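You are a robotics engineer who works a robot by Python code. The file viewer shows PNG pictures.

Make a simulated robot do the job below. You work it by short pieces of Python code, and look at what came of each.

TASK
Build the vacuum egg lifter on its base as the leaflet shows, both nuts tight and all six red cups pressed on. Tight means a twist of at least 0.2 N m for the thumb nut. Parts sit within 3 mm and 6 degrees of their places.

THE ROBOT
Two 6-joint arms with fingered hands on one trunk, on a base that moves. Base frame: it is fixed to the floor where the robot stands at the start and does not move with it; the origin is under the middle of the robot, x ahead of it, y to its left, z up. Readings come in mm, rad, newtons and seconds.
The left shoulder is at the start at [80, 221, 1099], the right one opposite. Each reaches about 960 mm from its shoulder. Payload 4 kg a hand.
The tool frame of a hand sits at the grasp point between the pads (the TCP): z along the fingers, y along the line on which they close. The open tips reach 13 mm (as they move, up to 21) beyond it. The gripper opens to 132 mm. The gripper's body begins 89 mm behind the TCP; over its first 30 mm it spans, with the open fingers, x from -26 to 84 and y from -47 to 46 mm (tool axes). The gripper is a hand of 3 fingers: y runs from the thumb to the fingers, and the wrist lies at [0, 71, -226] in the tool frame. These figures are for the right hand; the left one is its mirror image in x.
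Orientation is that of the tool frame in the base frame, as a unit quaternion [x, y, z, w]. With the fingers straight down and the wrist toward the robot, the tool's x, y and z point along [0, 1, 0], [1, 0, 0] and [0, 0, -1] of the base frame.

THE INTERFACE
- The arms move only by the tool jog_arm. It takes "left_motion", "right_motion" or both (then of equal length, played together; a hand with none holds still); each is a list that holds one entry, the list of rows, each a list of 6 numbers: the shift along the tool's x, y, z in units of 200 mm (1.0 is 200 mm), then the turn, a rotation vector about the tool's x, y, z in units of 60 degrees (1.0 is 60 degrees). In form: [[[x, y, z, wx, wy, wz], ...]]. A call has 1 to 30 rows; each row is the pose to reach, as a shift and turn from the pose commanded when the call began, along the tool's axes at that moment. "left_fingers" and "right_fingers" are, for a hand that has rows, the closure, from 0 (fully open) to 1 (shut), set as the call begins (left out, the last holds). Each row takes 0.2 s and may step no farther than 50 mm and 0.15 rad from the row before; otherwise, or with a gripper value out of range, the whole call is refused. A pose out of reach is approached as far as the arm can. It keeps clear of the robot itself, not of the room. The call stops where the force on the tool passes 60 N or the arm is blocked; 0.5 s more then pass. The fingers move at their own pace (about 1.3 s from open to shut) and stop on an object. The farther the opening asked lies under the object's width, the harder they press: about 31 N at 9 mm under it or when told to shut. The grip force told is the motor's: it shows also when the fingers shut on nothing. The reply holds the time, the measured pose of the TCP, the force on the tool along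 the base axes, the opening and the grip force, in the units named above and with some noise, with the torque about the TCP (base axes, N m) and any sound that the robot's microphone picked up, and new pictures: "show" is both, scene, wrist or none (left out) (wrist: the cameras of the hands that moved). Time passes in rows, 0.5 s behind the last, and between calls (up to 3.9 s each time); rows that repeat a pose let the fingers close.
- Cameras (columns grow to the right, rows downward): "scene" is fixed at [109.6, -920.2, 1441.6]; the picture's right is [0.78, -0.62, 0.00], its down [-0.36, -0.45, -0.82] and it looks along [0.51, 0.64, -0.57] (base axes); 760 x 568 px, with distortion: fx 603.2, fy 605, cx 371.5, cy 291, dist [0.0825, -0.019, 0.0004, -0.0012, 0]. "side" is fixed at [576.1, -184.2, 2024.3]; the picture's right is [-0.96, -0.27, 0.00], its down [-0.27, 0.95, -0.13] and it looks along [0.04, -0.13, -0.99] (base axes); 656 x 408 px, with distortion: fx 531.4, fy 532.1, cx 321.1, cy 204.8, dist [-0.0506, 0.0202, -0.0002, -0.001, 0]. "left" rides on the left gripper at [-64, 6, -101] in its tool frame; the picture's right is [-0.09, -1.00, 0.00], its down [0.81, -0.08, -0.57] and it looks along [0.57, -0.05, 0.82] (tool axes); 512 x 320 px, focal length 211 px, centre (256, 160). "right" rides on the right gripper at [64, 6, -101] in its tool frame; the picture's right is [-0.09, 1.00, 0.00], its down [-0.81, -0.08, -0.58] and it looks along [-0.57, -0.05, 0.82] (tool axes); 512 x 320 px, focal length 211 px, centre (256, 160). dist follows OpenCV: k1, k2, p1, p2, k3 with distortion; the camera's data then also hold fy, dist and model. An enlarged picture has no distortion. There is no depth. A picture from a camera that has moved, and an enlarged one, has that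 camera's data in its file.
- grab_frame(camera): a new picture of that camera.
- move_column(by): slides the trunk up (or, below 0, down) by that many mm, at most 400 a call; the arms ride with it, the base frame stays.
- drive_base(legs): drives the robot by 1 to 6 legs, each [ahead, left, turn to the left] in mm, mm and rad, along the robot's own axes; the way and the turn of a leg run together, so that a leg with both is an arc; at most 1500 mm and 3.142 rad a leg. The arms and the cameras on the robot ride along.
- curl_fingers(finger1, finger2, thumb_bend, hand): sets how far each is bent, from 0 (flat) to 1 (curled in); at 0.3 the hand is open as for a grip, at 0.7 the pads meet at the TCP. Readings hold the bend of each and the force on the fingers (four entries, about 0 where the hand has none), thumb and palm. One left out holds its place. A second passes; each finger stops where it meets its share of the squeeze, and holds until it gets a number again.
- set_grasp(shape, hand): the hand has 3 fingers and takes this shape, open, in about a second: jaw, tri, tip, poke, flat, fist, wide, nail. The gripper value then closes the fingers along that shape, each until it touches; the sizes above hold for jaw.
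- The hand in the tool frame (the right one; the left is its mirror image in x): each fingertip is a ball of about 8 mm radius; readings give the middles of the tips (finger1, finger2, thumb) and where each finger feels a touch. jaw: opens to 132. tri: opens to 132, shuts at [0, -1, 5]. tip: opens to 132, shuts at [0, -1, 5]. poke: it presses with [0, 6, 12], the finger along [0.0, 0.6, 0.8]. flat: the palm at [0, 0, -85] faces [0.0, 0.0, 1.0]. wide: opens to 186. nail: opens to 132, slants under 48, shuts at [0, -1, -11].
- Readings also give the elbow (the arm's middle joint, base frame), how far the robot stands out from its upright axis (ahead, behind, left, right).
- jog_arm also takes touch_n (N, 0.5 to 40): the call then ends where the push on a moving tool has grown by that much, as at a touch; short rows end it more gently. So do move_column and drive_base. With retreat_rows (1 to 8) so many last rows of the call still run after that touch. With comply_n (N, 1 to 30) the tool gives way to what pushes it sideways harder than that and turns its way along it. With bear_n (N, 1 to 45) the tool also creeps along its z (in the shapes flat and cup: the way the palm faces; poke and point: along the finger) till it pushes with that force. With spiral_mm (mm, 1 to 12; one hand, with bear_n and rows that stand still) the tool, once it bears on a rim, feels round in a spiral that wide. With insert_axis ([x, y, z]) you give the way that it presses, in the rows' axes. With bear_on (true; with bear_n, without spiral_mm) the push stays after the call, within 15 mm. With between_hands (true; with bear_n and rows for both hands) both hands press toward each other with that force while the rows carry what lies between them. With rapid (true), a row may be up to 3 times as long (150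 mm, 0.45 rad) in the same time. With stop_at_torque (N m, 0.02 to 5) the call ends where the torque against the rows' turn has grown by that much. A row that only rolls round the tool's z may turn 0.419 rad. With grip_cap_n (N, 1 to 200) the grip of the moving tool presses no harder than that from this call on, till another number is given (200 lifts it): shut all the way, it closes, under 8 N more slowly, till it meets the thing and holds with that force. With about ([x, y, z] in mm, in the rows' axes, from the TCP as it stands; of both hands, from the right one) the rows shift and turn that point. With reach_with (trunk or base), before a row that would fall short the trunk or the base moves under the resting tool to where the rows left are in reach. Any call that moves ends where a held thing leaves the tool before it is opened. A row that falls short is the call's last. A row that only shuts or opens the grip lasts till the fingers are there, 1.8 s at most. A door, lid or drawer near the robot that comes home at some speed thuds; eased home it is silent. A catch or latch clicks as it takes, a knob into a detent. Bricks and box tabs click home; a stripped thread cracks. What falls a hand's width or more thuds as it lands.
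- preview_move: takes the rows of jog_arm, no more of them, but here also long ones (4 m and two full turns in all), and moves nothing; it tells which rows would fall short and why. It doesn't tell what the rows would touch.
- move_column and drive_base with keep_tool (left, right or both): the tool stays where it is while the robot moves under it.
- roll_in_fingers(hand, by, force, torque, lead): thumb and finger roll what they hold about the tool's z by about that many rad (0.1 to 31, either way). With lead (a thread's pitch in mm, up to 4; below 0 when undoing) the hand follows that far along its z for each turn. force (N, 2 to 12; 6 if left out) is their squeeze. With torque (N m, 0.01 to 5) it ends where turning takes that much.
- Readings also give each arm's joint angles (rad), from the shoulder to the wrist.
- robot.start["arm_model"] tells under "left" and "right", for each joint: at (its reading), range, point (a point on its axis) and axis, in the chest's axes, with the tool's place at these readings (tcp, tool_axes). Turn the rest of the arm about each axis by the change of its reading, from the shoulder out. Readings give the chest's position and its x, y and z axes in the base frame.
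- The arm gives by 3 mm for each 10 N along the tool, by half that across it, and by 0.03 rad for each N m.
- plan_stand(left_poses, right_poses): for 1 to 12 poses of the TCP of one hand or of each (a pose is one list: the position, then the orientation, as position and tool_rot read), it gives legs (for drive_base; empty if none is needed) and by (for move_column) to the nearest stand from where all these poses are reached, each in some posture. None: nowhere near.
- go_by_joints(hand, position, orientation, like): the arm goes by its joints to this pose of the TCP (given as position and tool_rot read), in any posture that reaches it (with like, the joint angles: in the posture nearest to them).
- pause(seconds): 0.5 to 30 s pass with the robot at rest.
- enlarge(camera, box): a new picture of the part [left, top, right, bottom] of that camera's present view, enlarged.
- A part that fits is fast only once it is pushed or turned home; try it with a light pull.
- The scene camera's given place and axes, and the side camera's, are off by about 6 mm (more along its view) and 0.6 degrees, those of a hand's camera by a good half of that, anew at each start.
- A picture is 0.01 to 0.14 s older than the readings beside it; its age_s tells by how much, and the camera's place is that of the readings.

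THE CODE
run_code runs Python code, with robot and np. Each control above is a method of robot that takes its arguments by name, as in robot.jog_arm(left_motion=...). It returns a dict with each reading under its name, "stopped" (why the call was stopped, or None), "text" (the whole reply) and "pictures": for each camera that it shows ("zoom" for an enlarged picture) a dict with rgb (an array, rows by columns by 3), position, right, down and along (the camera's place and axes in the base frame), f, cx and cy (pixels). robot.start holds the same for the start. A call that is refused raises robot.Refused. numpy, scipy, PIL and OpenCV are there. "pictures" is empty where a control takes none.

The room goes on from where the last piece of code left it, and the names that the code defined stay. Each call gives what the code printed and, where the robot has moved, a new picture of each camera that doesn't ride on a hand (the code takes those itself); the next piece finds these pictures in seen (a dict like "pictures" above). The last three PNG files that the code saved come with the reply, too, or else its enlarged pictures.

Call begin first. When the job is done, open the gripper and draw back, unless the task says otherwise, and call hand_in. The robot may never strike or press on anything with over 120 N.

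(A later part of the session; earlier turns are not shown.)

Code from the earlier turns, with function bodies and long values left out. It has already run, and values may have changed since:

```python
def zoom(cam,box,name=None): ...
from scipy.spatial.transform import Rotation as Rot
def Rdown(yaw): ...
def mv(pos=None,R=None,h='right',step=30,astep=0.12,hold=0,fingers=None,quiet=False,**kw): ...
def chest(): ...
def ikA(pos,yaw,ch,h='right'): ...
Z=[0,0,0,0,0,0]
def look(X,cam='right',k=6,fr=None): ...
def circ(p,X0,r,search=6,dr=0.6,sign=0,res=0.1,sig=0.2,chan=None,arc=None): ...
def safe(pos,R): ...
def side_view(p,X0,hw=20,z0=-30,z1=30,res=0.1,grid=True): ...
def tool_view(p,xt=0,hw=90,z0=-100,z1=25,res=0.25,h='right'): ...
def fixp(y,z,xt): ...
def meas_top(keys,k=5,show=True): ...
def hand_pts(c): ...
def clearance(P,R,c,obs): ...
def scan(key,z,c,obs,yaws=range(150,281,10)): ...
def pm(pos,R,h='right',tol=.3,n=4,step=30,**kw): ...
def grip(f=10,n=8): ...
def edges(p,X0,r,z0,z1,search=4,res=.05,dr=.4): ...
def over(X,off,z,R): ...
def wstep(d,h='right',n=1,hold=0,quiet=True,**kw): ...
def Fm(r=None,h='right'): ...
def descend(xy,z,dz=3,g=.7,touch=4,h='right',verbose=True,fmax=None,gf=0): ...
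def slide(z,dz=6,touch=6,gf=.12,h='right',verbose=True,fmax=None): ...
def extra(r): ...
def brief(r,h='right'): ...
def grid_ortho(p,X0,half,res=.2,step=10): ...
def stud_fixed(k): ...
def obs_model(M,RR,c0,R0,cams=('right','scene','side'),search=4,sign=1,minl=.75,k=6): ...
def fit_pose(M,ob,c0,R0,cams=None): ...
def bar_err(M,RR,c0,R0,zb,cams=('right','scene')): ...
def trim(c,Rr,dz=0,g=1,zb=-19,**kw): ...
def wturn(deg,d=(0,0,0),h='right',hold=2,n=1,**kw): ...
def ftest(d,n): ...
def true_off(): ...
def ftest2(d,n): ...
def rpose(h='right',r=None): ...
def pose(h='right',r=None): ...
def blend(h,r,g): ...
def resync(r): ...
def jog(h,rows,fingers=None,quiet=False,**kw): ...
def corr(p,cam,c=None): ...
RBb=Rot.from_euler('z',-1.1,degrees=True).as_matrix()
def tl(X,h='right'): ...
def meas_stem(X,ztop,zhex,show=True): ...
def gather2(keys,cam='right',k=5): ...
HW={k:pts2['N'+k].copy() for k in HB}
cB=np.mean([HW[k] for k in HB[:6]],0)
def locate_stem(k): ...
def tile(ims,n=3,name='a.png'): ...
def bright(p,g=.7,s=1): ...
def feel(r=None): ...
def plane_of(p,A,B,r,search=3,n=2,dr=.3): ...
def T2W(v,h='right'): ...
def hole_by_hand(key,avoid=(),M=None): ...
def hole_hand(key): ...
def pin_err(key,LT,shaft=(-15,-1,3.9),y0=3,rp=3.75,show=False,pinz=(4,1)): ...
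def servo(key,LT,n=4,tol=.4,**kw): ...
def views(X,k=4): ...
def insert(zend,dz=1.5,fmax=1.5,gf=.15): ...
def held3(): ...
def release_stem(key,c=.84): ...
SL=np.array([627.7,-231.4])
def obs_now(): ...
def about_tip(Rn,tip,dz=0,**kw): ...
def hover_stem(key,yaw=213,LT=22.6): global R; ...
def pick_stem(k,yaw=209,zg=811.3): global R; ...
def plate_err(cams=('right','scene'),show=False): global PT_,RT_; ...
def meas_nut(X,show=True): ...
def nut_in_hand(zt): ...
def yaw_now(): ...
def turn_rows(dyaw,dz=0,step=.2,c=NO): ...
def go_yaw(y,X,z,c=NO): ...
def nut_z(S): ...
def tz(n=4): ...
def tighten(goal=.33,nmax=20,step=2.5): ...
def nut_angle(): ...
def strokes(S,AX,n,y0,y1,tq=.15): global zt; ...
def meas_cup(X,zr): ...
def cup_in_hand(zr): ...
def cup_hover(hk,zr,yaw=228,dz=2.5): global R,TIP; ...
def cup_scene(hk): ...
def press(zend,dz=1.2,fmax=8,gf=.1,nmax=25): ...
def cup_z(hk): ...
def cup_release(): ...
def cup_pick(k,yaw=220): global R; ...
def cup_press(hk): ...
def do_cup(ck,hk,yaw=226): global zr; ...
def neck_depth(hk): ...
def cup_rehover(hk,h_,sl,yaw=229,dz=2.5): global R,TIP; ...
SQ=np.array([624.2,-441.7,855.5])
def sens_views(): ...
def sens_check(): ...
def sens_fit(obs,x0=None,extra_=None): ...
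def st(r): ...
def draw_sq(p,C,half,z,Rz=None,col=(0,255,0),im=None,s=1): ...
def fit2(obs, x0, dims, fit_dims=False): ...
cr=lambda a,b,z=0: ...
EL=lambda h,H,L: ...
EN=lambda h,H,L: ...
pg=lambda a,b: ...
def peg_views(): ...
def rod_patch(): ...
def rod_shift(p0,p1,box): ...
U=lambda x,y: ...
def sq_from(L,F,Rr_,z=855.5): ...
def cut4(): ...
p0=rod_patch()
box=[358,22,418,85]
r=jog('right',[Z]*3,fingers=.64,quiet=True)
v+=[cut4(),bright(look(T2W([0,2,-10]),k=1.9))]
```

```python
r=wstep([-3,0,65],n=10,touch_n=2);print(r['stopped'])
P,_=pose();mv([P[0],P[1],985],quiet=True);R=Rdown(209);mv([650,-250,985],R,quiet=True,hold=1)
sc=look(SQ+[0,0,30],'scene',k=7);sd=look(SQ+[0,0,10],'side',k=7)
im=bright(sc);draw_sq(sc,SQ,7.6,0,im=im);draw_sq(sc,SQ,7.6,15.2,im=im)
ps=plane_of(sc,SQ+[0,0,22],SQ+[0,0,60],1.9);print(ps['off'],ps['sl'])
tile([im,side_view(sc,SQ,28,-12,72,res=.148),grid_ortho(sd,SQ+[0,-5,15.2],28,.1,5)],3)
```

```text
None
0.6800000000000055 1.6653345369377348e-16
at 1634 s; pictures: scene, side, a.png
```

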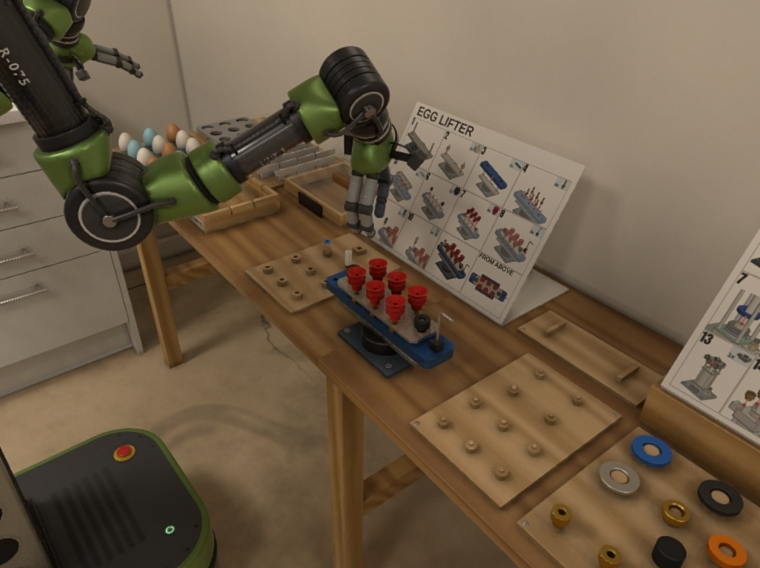

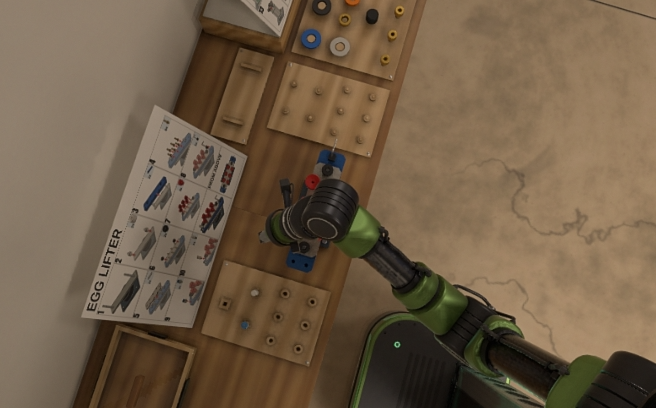

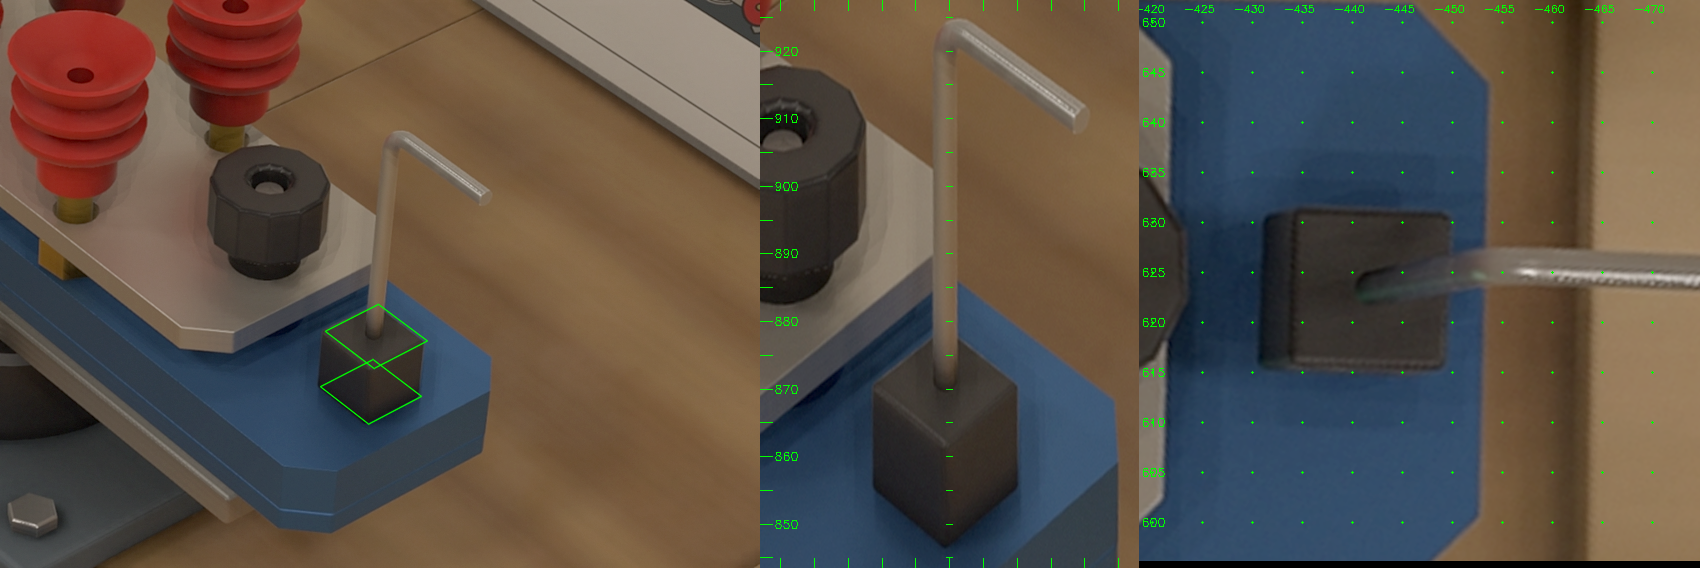

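```python
FT=np.array([710.9,-30.5,822.5]);SI=np.array([708.8,-106.4,835.])
R=Rdown(209);mv(over(FT,(0,2),960,R),R,fingers=.80,quiet=True);mv(over(FT,(0,2),880,R),R,step=20,hold=2,quiet=True)
f1=look(FT-[0,0,8],k=6);f2=look(FT-[0,0,8],'scene',k=10);f3=look(SI-[0,0,15],k=5)
l1=zoom('scene',[370,222,450,282]);l2=zoom('scene',[440,245,520,305])
tile([bright(f1),bright(f3),grid_ortho(f1,FT-[0,0,14.5],16,.1,5),side_view(f2,FT,20,-40,8),bright(l1),bright(l2)],3)
```

```text
Traceback (most recent call last):
  File "code161", line 5, in <module>
    tile([bright(f1),bright(f3),grid_ortho(f1,FT-[0,0,14.5],16,.1,5),side_view(f2,FT,20,-40,8),bright(l1),bright(l2)],3)
                     ~~~~~~^^^^
  File "code62", line 12, in bright
    im=(255*((p['rgb'] if isinstance(p,dict) else p)/255.)**g).astype(np.uint8)
             ~~~~~~~~~~~~~~~~~~~~~~~~~~~~~~~~~~~~~~~^~~~~
TypeError: unsupported operand type(s) for /: 'NoneType' and 'float'
at 1637 s; pictures: scene, side, 2840_zoom.png, 2842_zoom.png, 2843_zoom.png
```

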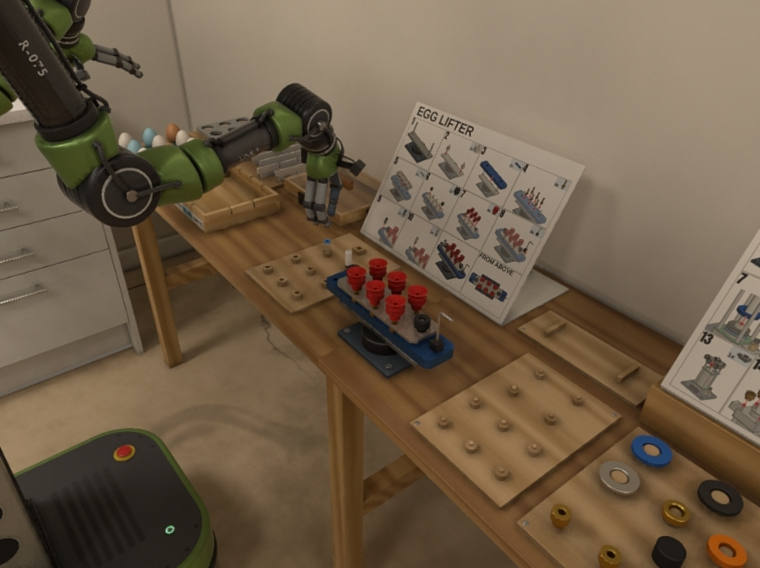

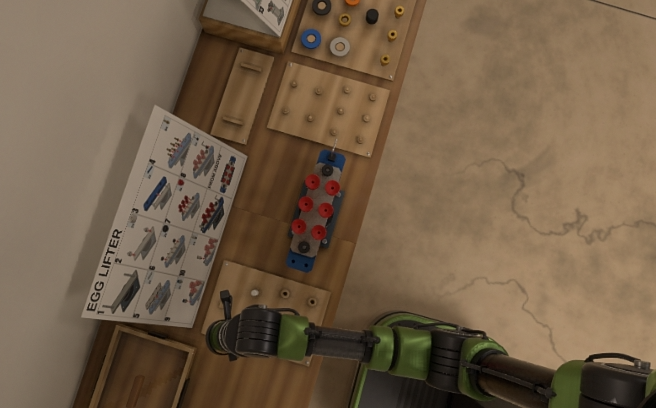

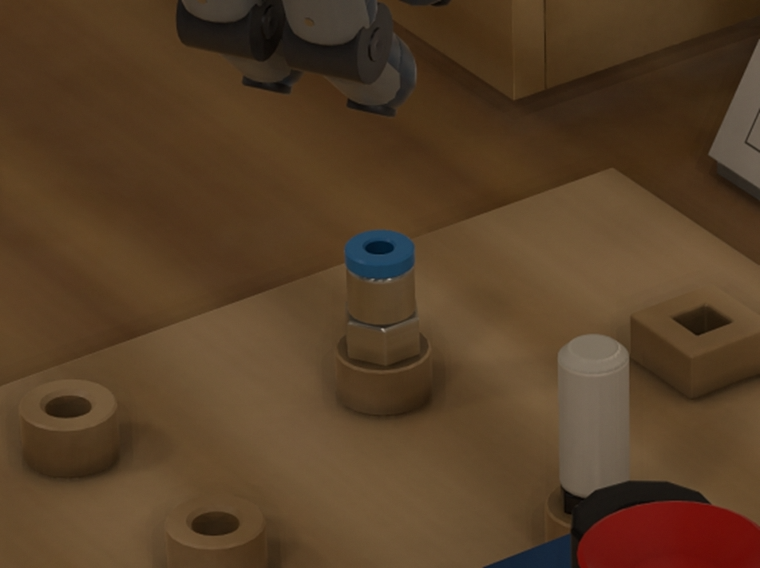

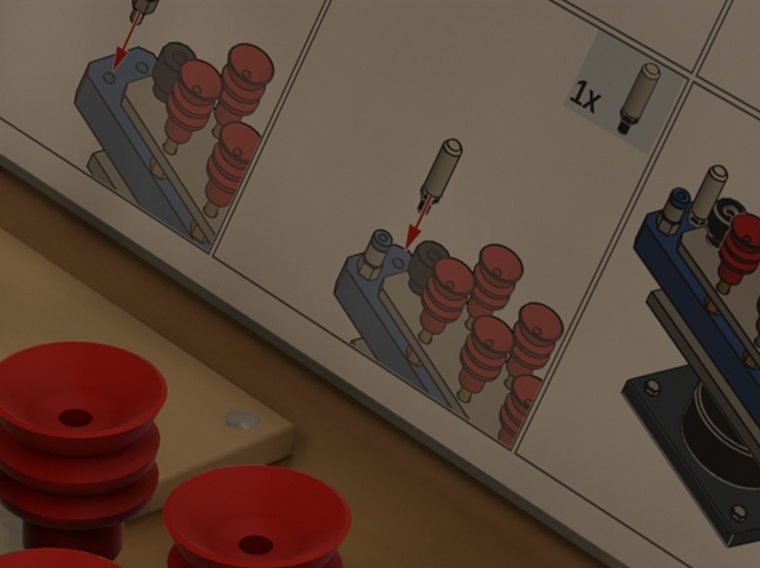

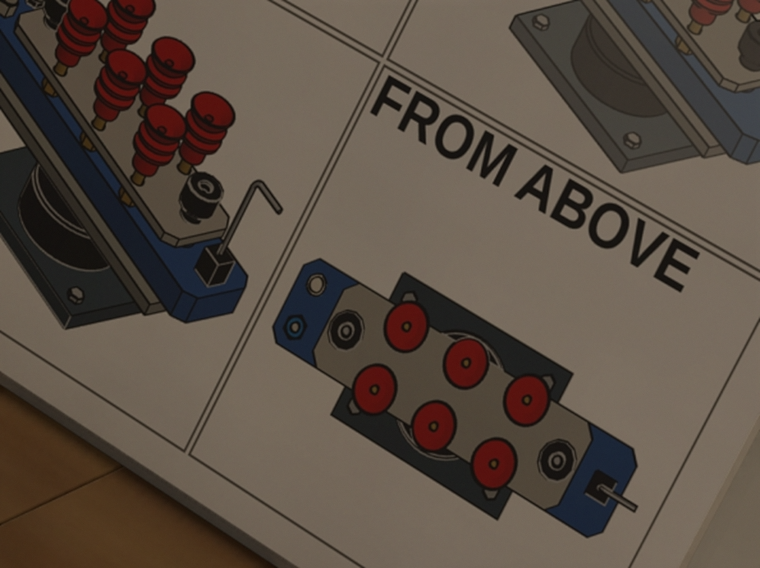

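```python
c1=circ(f1,FT,2.85,4,dr=.4);c2=circ(f1,FT,7,4,dr=.4);print(c1['X'],c1['r'],c1['inl'],c2['X'],c2['r'],c2['inl'])
l3=zoom('scene',[462,268,482,283])
tile([bright(f1),grid_ortho(f1,FT-[0,0,14.5],16,.07,5),side_view(f2,FT,20,-40,8),bright(l3)],4)
H1=HW['blue h1'];H2=HW['blue h2']
OB={'nutL':(*SL[:2],12.7,891.5)}
for kk in ['a1','b1','a2','b2']: OB[kk]=(*HW['blue '+kk][:2],15.7,912)
for xx in np.arange(-21,21.1,2): 
    q=cB[:2]+RBb[:2,:2]@[xx,103-1] if np.shape(RBb)[0]==3 else cB[:2]+RBb@[xx,102]
    OB['pl%d'%xx]=(*q,1,869.5)
for xx in np.arange(-21,21.1,6):
    q=cB[:2]+np.array(RBb)[:2,:2]@[xx,103-6];OB['pm%d'%xx]=(*q,6,869.5)
for nm,Hh,zs,ob in(('h1',H1,(870,874,878,880,882),OB),('h2',H2,(884,888,891),{**OB,'fit':(*H1[:2],7.5,878.5)})):
    for z in zs:
        print(nm,z,[(yw,)+tuple(clearance(over(Hh,(0,3),z,Rdown(yw)),Rdown(yw),c,ob)[:1] for c in(.93,.83)) for yw in()] or ' | '.join('%d: %s %s'%(yw,*[clearance(over(Hh,(0,3),z,Rdown(yw)),Rdown(yw),c,ob)[0] for c in(.93,.83)]) for yw in(165,175,185,195,209,220,235)))
```

```text
[711.62 -31.57 822.5 ] 2.918515006837902 0.9444444444444444 [711.41 -31.27 822.5 ] 6.862404779485115 0.7555555555555555
h1 870 165: 3.4 5.1 | 175: 1.2 4.6 | 185: -0.5 1.2 | 195: -2.4 -2.0 | 209: -5.2 -6.1 | 220: -6.0 -8.5 | 235: -6.2 -9.2
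h1 874 165: 3.4 6.0 | 175: 1.2 4.6 | 185: -0.5 1.2 | 195: -2.0 -2.0 | 209: -3.3 -5.7 | 220: -3.6 -6.9 | 235: -3.6 -7.3
h1 878 165: 3.9 6.7 | 175: 1.9 5.1 | 185: 0.3 1.9 | 195: -0.7 -1.0 | 209: -1.4 -3.8 | 220: -1.3 -4.3 | 235: -0.8 -4.4
h1 880 165: 4.7 7.4 | 175: 2.8 5.7 | 185: 1.3 2.7 | 195: 0.4 0.1 | 209: -0.1 -2.0 | 220: -0.1 -2.4 | 235: -0.2 -2.5
h1 882 165: 5.7 8.3 | 175: 3.9 6.6 | 185: 2.6 3.9 | 195: 1.9 1.6 | 209: 1.4 -0.1 | 220: 1.4 -0.4 | 235: -0.2 -0.5
h2 884 165: 1.5 -2.6 | 175: 3.8 -0.1 | 185: 1.1 -0.5 | 195: -2.7 -2.9 | 209: -6.9 -8.7 | 220: -7.9 -9.7 | 235: -5.9 -9.1
h2 888 165: 4.5 0.2 | 175: 3.8 2.4 | 185: 1.1 1.2 | 195: -2.0 -2.6 | 209: -4.7 -7.7 | 220: -5.0 -7.9 | 235: -3.2 -6.9
h2 891 165: 5.6 2.2 | 175: 3.8 4.1 | 185: 1.3 1.2 | 195: -1.0 -2.4 | 209: -2.8 -6.2 | 220: -2.6 -6.9 | 235: -1.0 -4.7
at 1637 s; pictures: a.png
```

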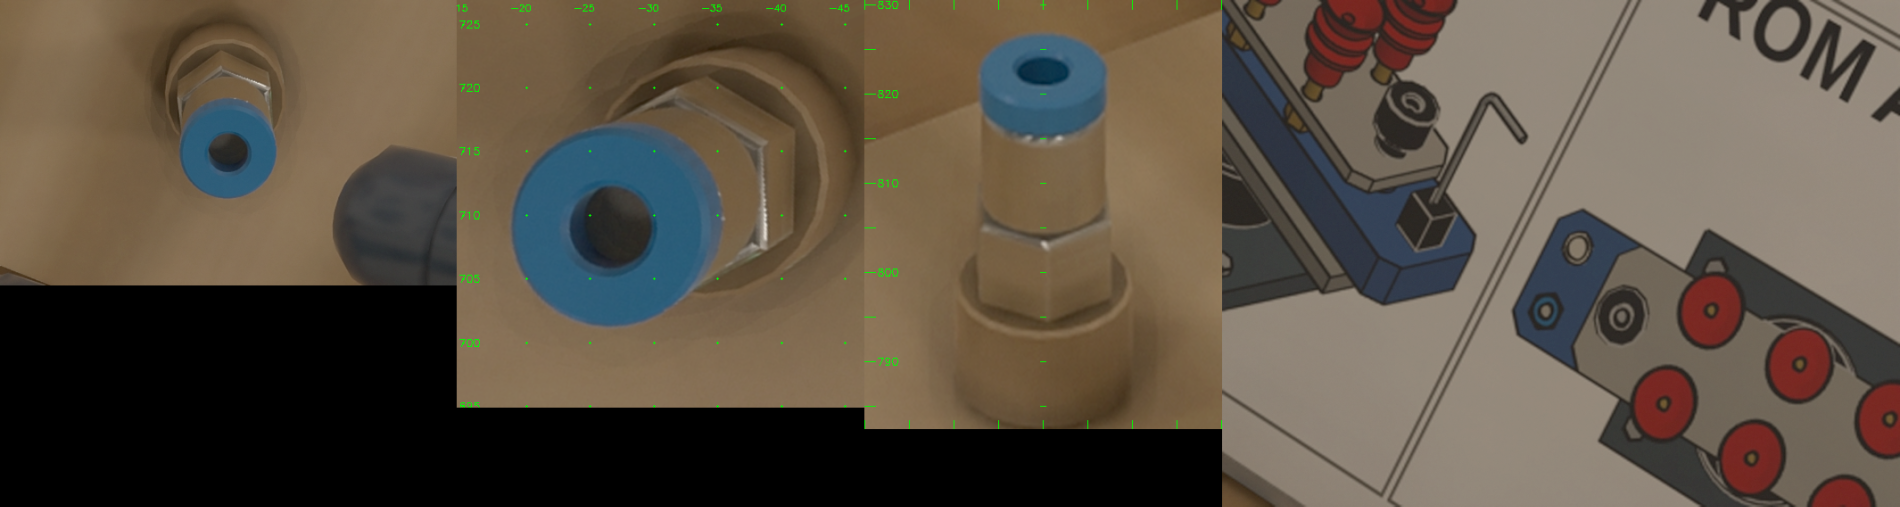

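```python
for by in(300,320,340):
    ch=np.array([127,by,1450.])
    print(by,[None if q is None else round(q[6],2) for q in (ikA([711,-31,820],176,ch),ikA([711,-31,920],176,ch),ikA([613,-196,876],174,ch),ikA([613,-196,930],174,ch),ikA([709,-106,835],175,ch),ikA([643,-196,890],175,ch))])
mv([700,-80,950],Rdown(205),quiet=True)
r=resync(robot.drive_base(legs=[[0,230,0]],keep_tool='right'));print(r['stopped'],chest(),r['stands out'],r['robot x, y, heading'])
R=Rdown(176);assert safe(over(FT,(0,3),900,R),R)
mv(over(FT,(0,3),900,R),R,quiet=True,fingers=.80);r=mv(over(FT,(0,3),845,R),R,step=15,hold=3,quiet=True,touch_n=3);print(r['stopped'],r['right_joint angles'])
f1=look(FT-[0,0,4],k=5);c1=circ(f1,FT,2.85,4,dr=.4);c2=circ(f1,FT,7,4,dr=.4);print(c1['X'],c1['r'],c1['inl'],c2['X'],c2['r'],c2['inl'],tl(c1['X']))
f2=look(FT,'scene',k=8);tile([bright(f1),c1['vis'],c2['vis'],side_view(f2,FT,30,-35,25,res=.14)],4)
```

```text
300 [np.float64(2.92), np.float64(2.97), np.float64(2.53), np.float64(2.59), np.float64(2.76), np.float64(2.55)]
320 [np.float64(2.87), np.float64(2.92), np.float64(2.49), np.float64(2.55), np.float64(2.71), np.float64(2.52)]
340 [np.float64(2.81), np.float64(2.88), np.float64(2.45), np.float64(2.51), np.float64(2.66), np.float64(2.48)]
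None [ 127.6  329.3 1450.1] [636.0, 290.0, 482.0, 504.0] [121.7, 327.7, 0.001]
None [0.298, 0.209, 0.0, 1.417, 0.182, -0.949, 2.859]
[710.66 -32.13 822.5 ] 3.012984286367368 0.8777777777777778 [710.51 -31.65 822.5 ] 6.841595316509018 0.7555555555555555 [ 2.38  3.15 22.54]
at 1648 s; pictures: scene, side, a.png
```

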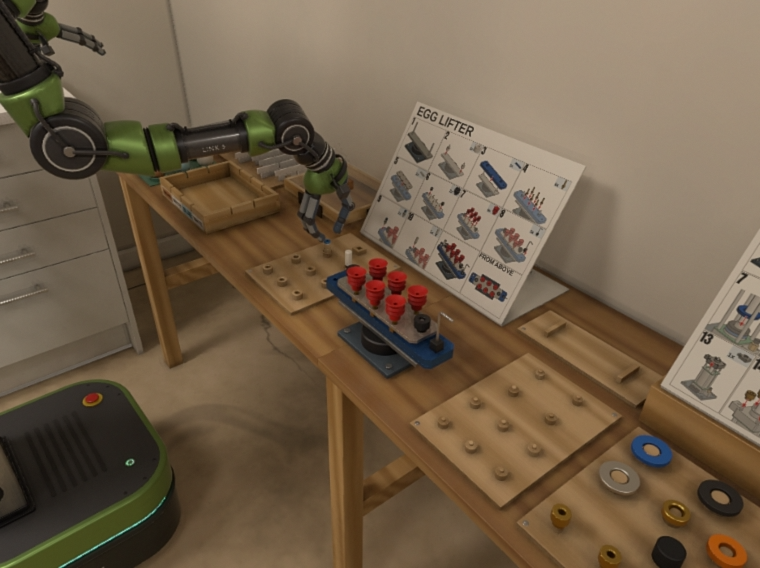

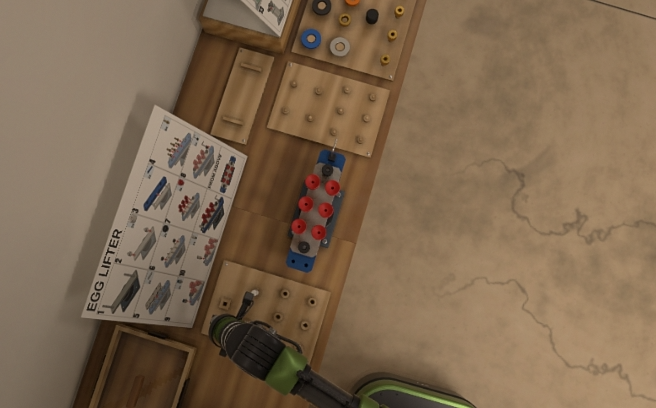

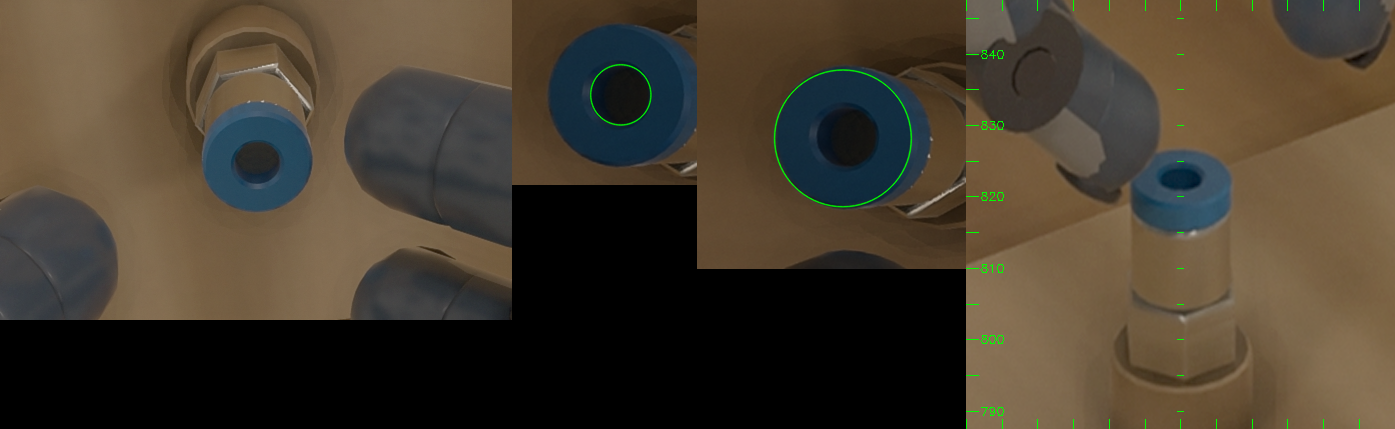

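```python
FT2=np.array([710.6,-31.6,822.5])
r=mv(over(FT2,(0,3),820.5,R),R,step=7,hold=2,touch_n=3,quiet=True);print(r['stopped'],pose()[0])
f1=look(T2W([0,2,0]),k=5);c1=circ(f1,FT2,2.9,4,dr=.4);print('bore in tool',tl(c1['X']),c1['r'],c1['inl'])
d=tl(c1['X'])[:2]-[0.2,3];
if np.linalg.norm(d)>.6 and np.linalg.norm(d)<3: wstep(pose()[1]@np.r_[d,0],hold=2)
jog('right',[Z]*9,fingers=.975,grip_cap_n=6,quiet=True);feel();jog('right',[Z]*4,quiet=True);feel();print(Fm())
f1=look(T2W([0,2,0]),k=5);c1=circ(f1,FT2,2.9,4,dr=.4);print('bore in tool',tl(c1['X']),c1['r'],c1['inl'])
f2=look(FT,'scene',k=8);tile([bright(f1),side_view(f2,FT,30,-35,25,res=.12)],2)
```

```text
None [713.67 -32.08 820.45]
bore in tool [-0.61  2.76 -2.05] 2.944837008332735 0.9666666666666667
tips [[12.9, 10.1, 5.3], [-11.7, 11.1, 4.2], [-0.1, -10.2, 3.1]] f [2.0, 2.3, 0.1, 0.1, 3.6, 0.0] touch [[6.0, 6.0, 4.5], [-5.7, 6.1, 4.4], [0.1, -3.4, 1.7]] w 7.6 F [-0.3  -0.02  0.07]
tips [[12.9, 10.1, 5.3], [-11.7, 11.1, 4.2], [-0.1, -10.2, 3.1]] f [1.9, 2.2, 0.0, 0.1, 3.8, 0.1] touch [[6.5, 7.1, 3.8], [-6.2, 7.1, 3.8], [0.0, -3.1, 2.6]] w 7.6 F [-0.12 -0.3  -0.08]
[-0.12 -0.3  -0.08]
bore in tool [ 0.15  3.36 -1.88] 2.9733436838785505 0.8444444444444444
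at 1654 s; pictures: scene, side, a.png
```

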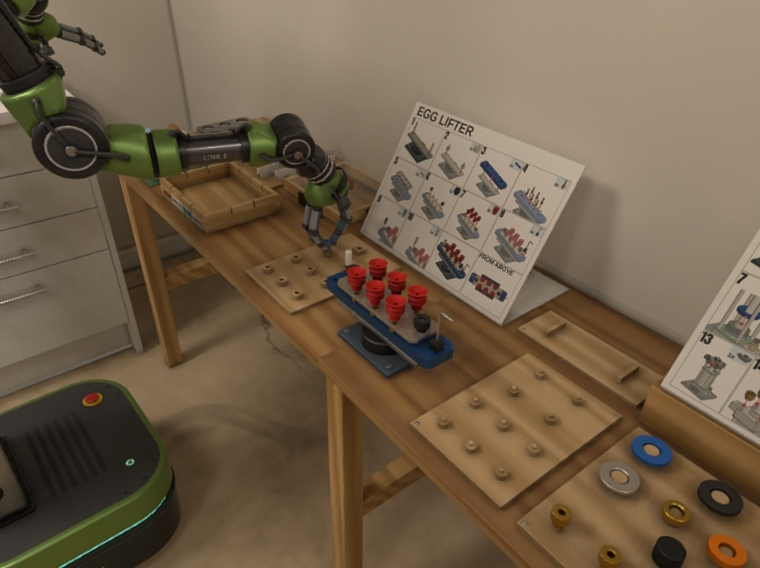

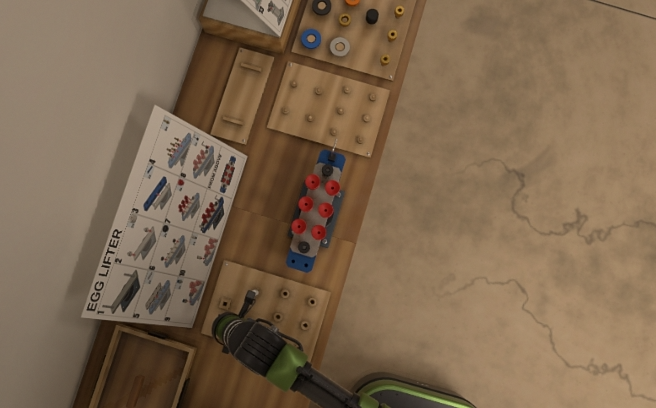

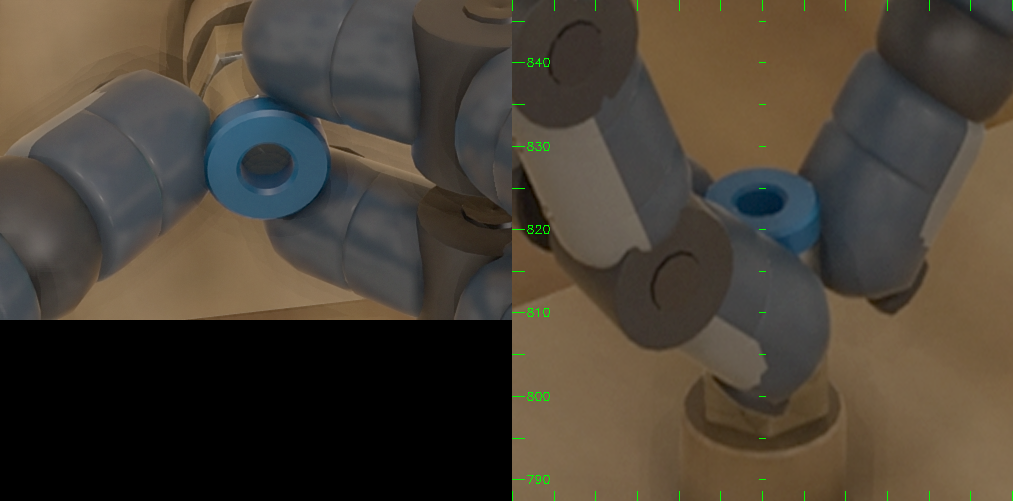

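```python
ZT=tl(c1['X'])[2];g0=f1
for i in range(6):
    r=wstep([0,0,1.5],hold=2);print(round(pose()[0][2],1),Fm(),r['right_finger forces'],r['right_width'])
    if abs(Fm()[2])>2.5: break
wstep([0,0,5],n=3);wstep([0,0,16],n=4,hold=3);feel();P,_=pose()
f1=look(T2W([0,2,8]),k=5);c1=circ(f1,T2W([0,3,ZT]),2.9,4,dr=.4);print('bore in tool',tl(c1['X']),c1['r'],c1['inl'])
f2=look(P,'scene',k=8);tile([bright(f1),side_view(f2,T2W([0,3,0]),25,-42,15,res=.1)],2);print(P)
```

```text
822.0 [ 0.05  0.02 -0.22] [1.7, 2.2, 0.0, 0.1, 3.8, 0.0] 7.8
823.6 [-0.53 -0.18 -0.07] [1.8, 2.0, 0.0, 0.1, 3.6, 0.1] 7.8
825.2 [-0.42  0.15  0.34] [1.7, 2.2, 0.1, 0.0, 3.7, 0.0] 7.8
826.6 [-0.32  0.22 -0.14] [1.6, 2.2, 0.1, 0.1, 3.6, 0.0] 7.8
828.1 [-0.09 -0.3   0.06] [1.7, 2.1, 0.1, 0.0, 3.6, 0.1] 7.8
829.7 [ 0.01  0.13 -0.37] [1.7, 2.2, 0.0, 0.0, 3.6, 0.0] 7.8
tips [[12.9, 10.1, 5.3], [-12.3, 10.2, 4.0], [-0.1, -10.2, 3.1]] f [1.7, 2.2, 0.1, 0.1, 3.5, 0.0] touch [[6.2, 7.0, 4.2], [-5.9, 7.3, 3.5], [0.6, -3.7, 2.8]] w 7.8 F [-0.08 -0.13 -0.2 ]
bore in tool [ 0.18  3.45 -1.88] 3.010920613830572 0.8222222222222222
[714.   -31.02 850.52]
at 1661 s; pictures: scene, side, a.png
```

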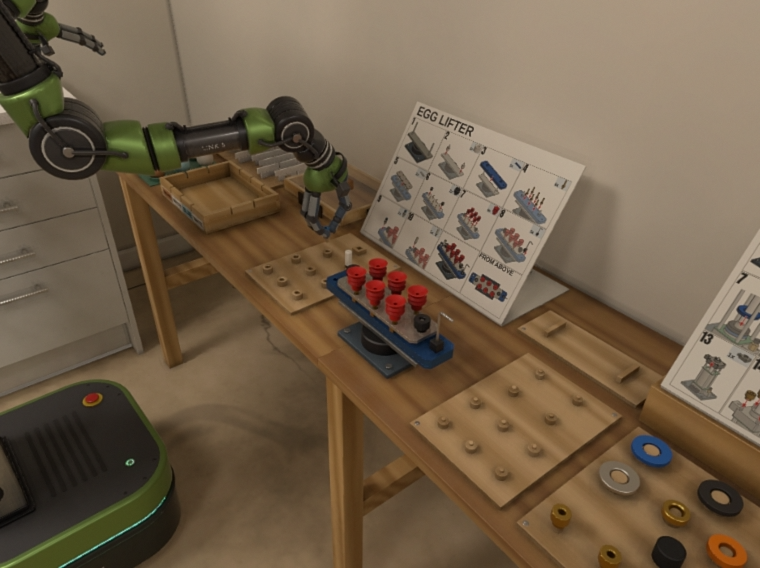

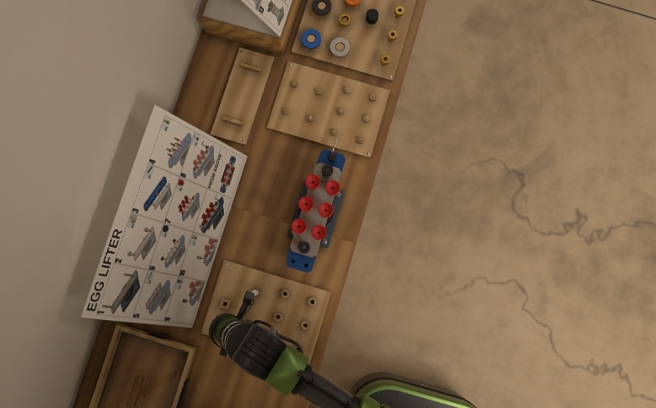

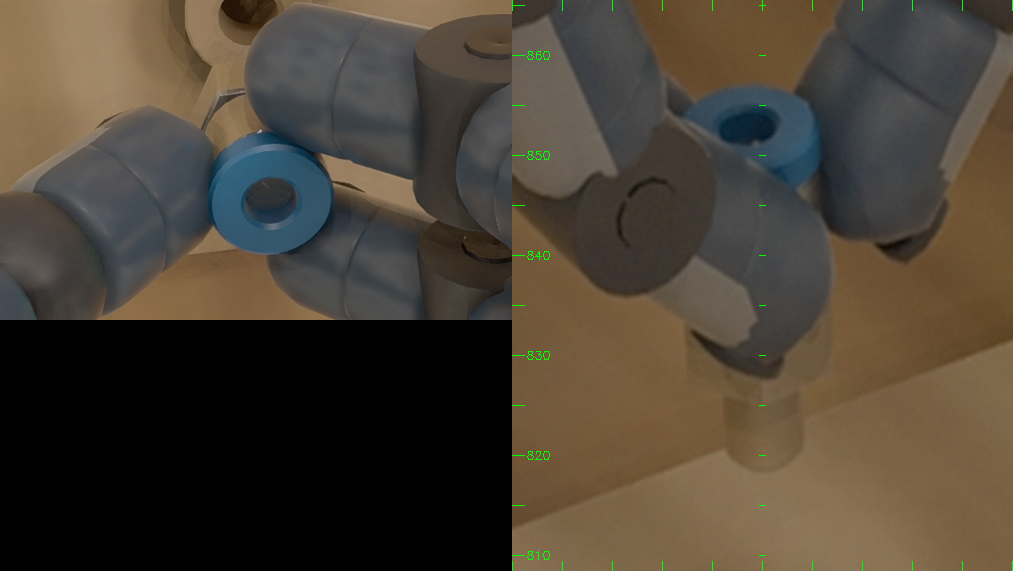

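```python
LTF=ZT+32.6;TIPF=np.array([0.2,2.0,LTF]);AXF=np.array([0,.045,-1]);AXF/=np.linalg.norm(AXF)   # up-axis of the fitting in the tool frame
def upright(yaw,ax):
    R0=Rdown(yaw);a=R0@ax;return Rot.from_rotvec(np.cross(a,[0,0,1])).as_matrix()@R0
mv([714,-31,930],R,step=20,quiet=True)
R=upright(175,AXF);assert safe(np.r_[H1[:2],900]-R@TIPF,R)
mv(np.r_[H1[:2],900]-R@TIPF,R,step=20,quiet=True);r=mv(np.r_[H1[:2],864]-R@TIPF,R,step=8,hold=3,touch_n=2.5,quiet=True);print(r['stopped']);feel()
def hole_views(Hh,TIP):
    a=look(T2W([0,2,16]),k=6);s=look(Hh+[0,0,6],'scene',k=15)
    return a,s
a,s=hole_views(H1,TIPF)
ch_=circ(a,H1,4.05,4,dr=.3);print('hole by hand',ch_['X']-H1,ch_['r'],ch_['inl'])
c1=circ(a,T2W([0,3,ZT]),2.9,4,dr=.4);print('bore in tool',tl(c1['X']),c1['r'],c1['inl'])
tile([bright(a,s=1.6),grid_ortho(a,T2W(TIPF),13,.05,2),side_view(s,H1,13,-8,28,res=.07)],3);print(T2W(TIPF))
```

```text
None
tips [[11.6, 9.5, 5.2], [-12.7, 9.9, 5.3], [-0.1, -10.2, 3.1]] f [2.0, 2.1, 0.0, 0.0, 3.8, 0.0] touch [[5.9, 6.4, 3.9], [-5.6, 5.8, 4.4], [-1.1, -3.9, 3.5]] w 6.9 F [-0.31 -0.07 -0.41]
hole by hand [ 0.59 -1.29  0.  ] 3.8726924179393736 0.4888888888888889
bore in tool [ 0.26  3.01 -1.88] 3.032067871663016 0.8333333333333334
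[ 613.26 -195.98  863.99]
at 1667 s; pictures: scene, side, a.png
```

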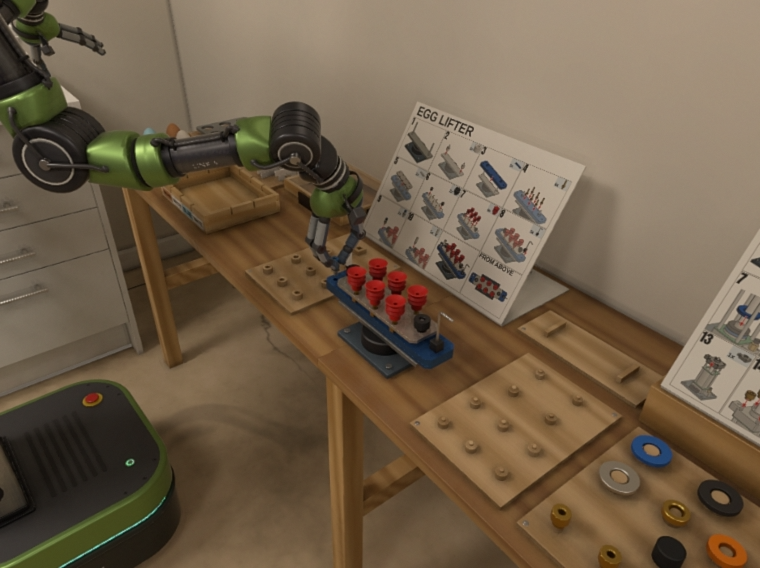

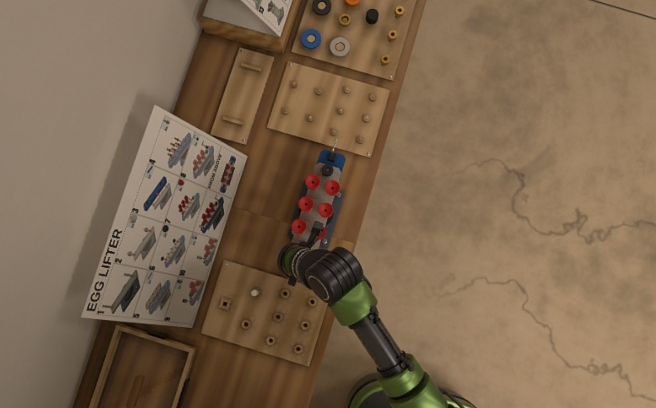

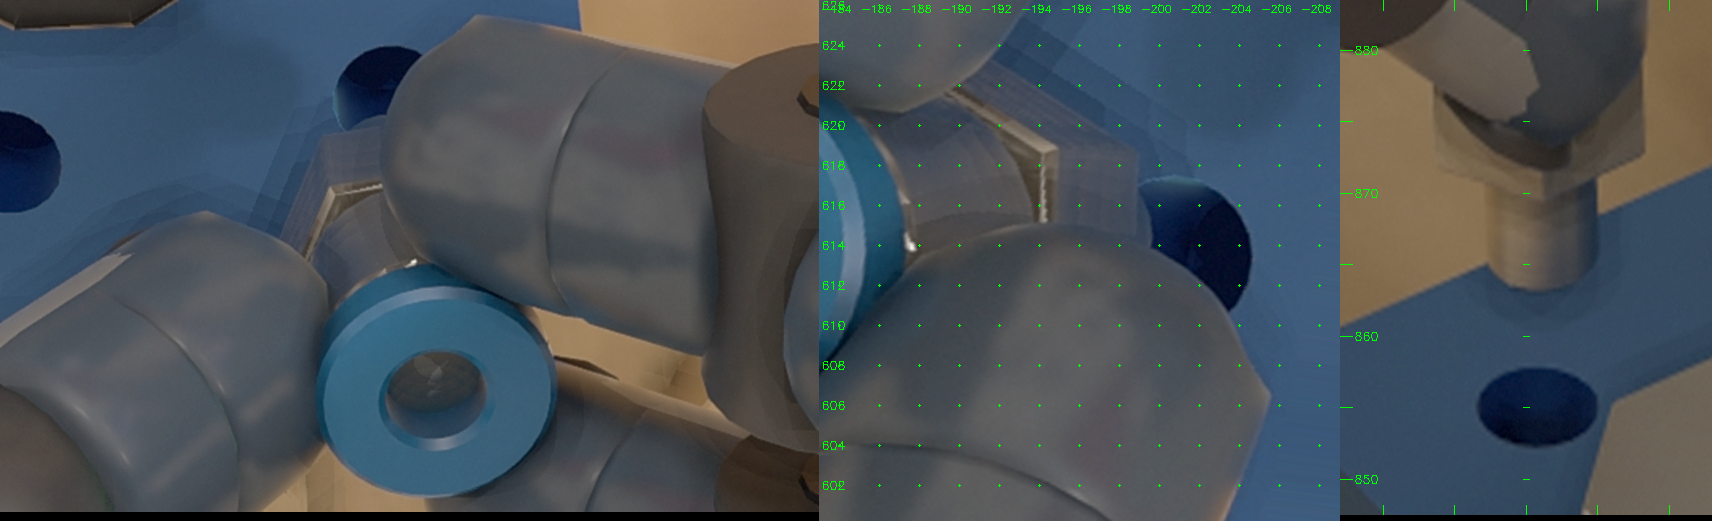

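```python
r=wstep([-.2,-.2,-6],n=3,hold=4,touch_n=2);print(r['stopped'],Fm(),T2W(TIPF))
a,s=hole_views(H1,TIPF);s=look(H1+[0,0,18],'scene',k=11)
ch_=circ(a,H1,4.15,3,dr=.2,sign=1);print('hole by hand',ch_['X']-H1,ch_['r'],ch_['inl'])
b=look(H2,k=6);c2_=circ(b,H2,4.15,4,dr=.3);print('h2 by hand',c2_['X']-H2,c2_['r'],c2_['inl'])
c1=circ(a,T2W([0,3,ZT]),2.9,4,dr=.4);print('bore',c1['X'],tl(c1['X']),c1['r'],c1['inl'],'cam',a['position'])
tile([grid_ortho(a,[613,-194,855.5],13,.04,2),side_view(s,H1,14,-7,45,res=.08)],3)
```

```text
None [ 0.03  0.13 -0.19] [ 612.96 -196.15  858.11]
hole by hand [ 1.69 -1.21  0.  ] 4.028979466549429 0.4666666666666667
h2 by hand [ 1.21 -1.54  0.  ] 4.158948173701419 1.0
bore [ 613.3  -196.3   890.72] [ 0.27  3.01 -1.88] 3.0363320268110336 0.8444444444444444 cam [ 610.94 -259.03  991.24]
at 1669 s; pictures: scene, side, a.png
```

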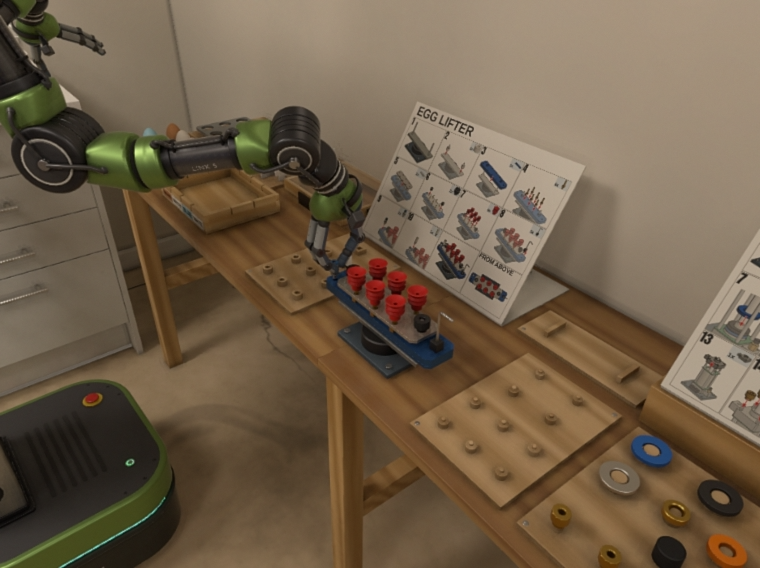

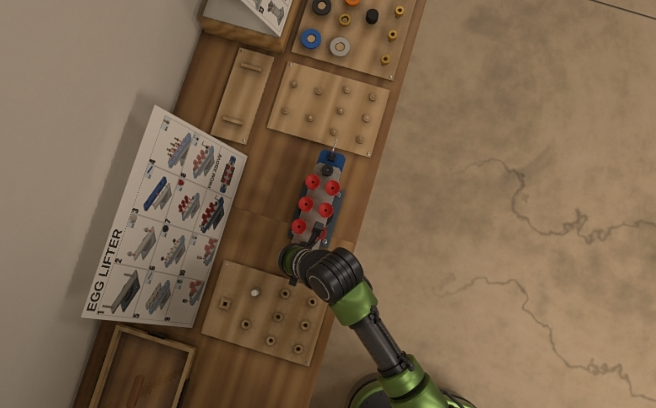

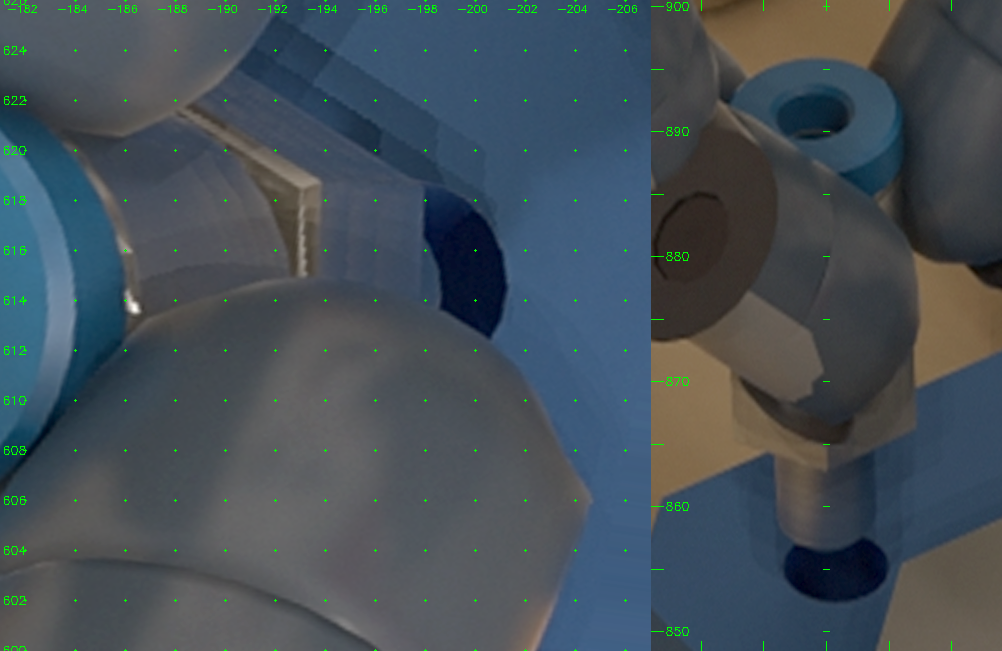

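```python
P,Rr=pose();TIPF=tl([614.0,-196.3,858.1]);T0=T2W(TIPF)
ax=np.array([-.022,.02,1]);ax/=np.linalg.norm(ax);R=Rot.from_rotvec(np.cross(ax,[0,0,1])).as_matrix()@Rr
r=mv(T0+[.3,-1.0,-2]-R@TIPF,R,step=1.2,astep=.02,hold=4,quiet=True);print(Fm(),r['right_finger forces'])
def pv(Hh,c):
    a=look(T2W([0,2,20]),k=6);s=look(Hh+[0,0,3],'scene',k=15)
    return [grid_ortho(a,c,9,.04,2),side_view(s,Hh,10,-6,12,res=.04)]
tile(pv(H1,[614,-196,855.5]),2)
```

```text
[-0.28  0.02 -0.15] [2.2, 2.4, 0.1, 0.1, 4.2, 0.1]
at 1670 s; pictures: scene, side, a.png
```

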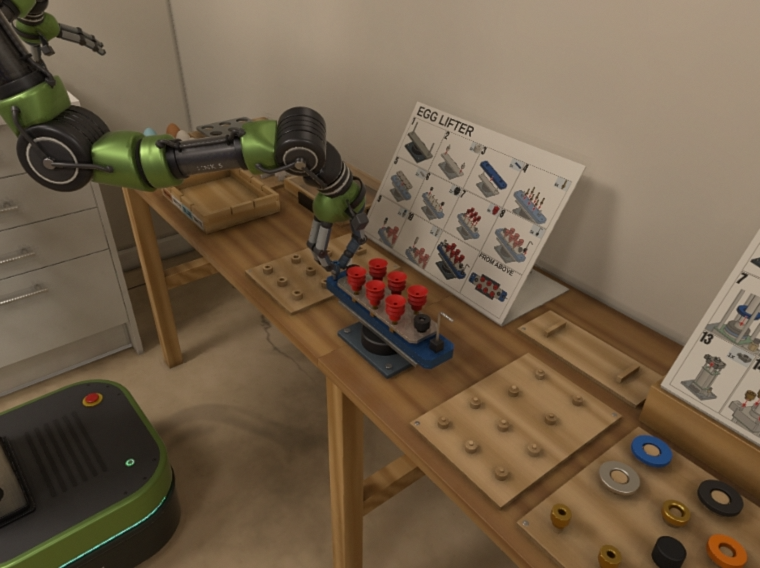

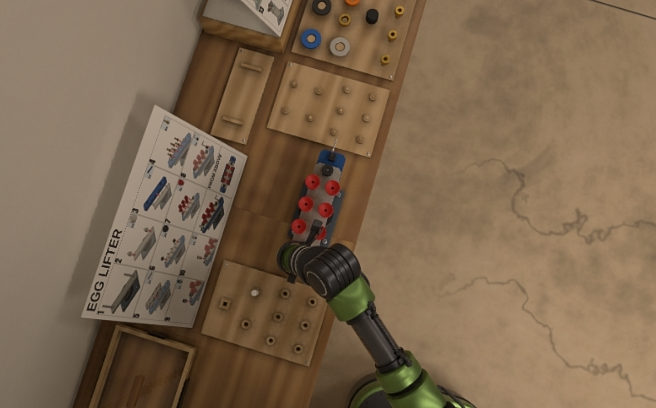

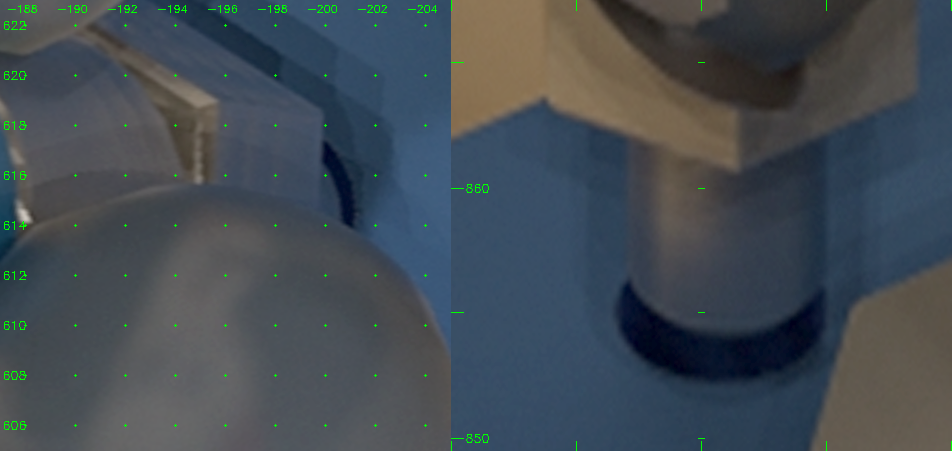

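```python
v=[]
for i in range(3):
    r=wstep([0,.3 if i==0 else 0,-1],hold=4);print(T2W(TIPF),Fm(),r['right_finger forces'],r['right_width']);v+=pv(H1,[614,-196,855.5])
    if Fm()[2]>.6: break
tile(v,4)
```

```text
[ 614.16 -196.81  855.39] [0.01 0.03 0.05] [2.1, 2.3, 0.1, 0.0, 4.3, 0.0] 6.7
[ 614.4  -196.88  854.62] [-0.13  0.22 -0.57] [2.2, 2.5, 0.0, 0.0, 4.2, 0.0] 6.7
[ 614.56 -196.65  853.6 ] [-0.17  0.26 -0.04] [1.8, 1.4, 0.0, 0.1, 2.2, 0.0] 6.3
at 1673 s; pictures: scene, side, a.png
```

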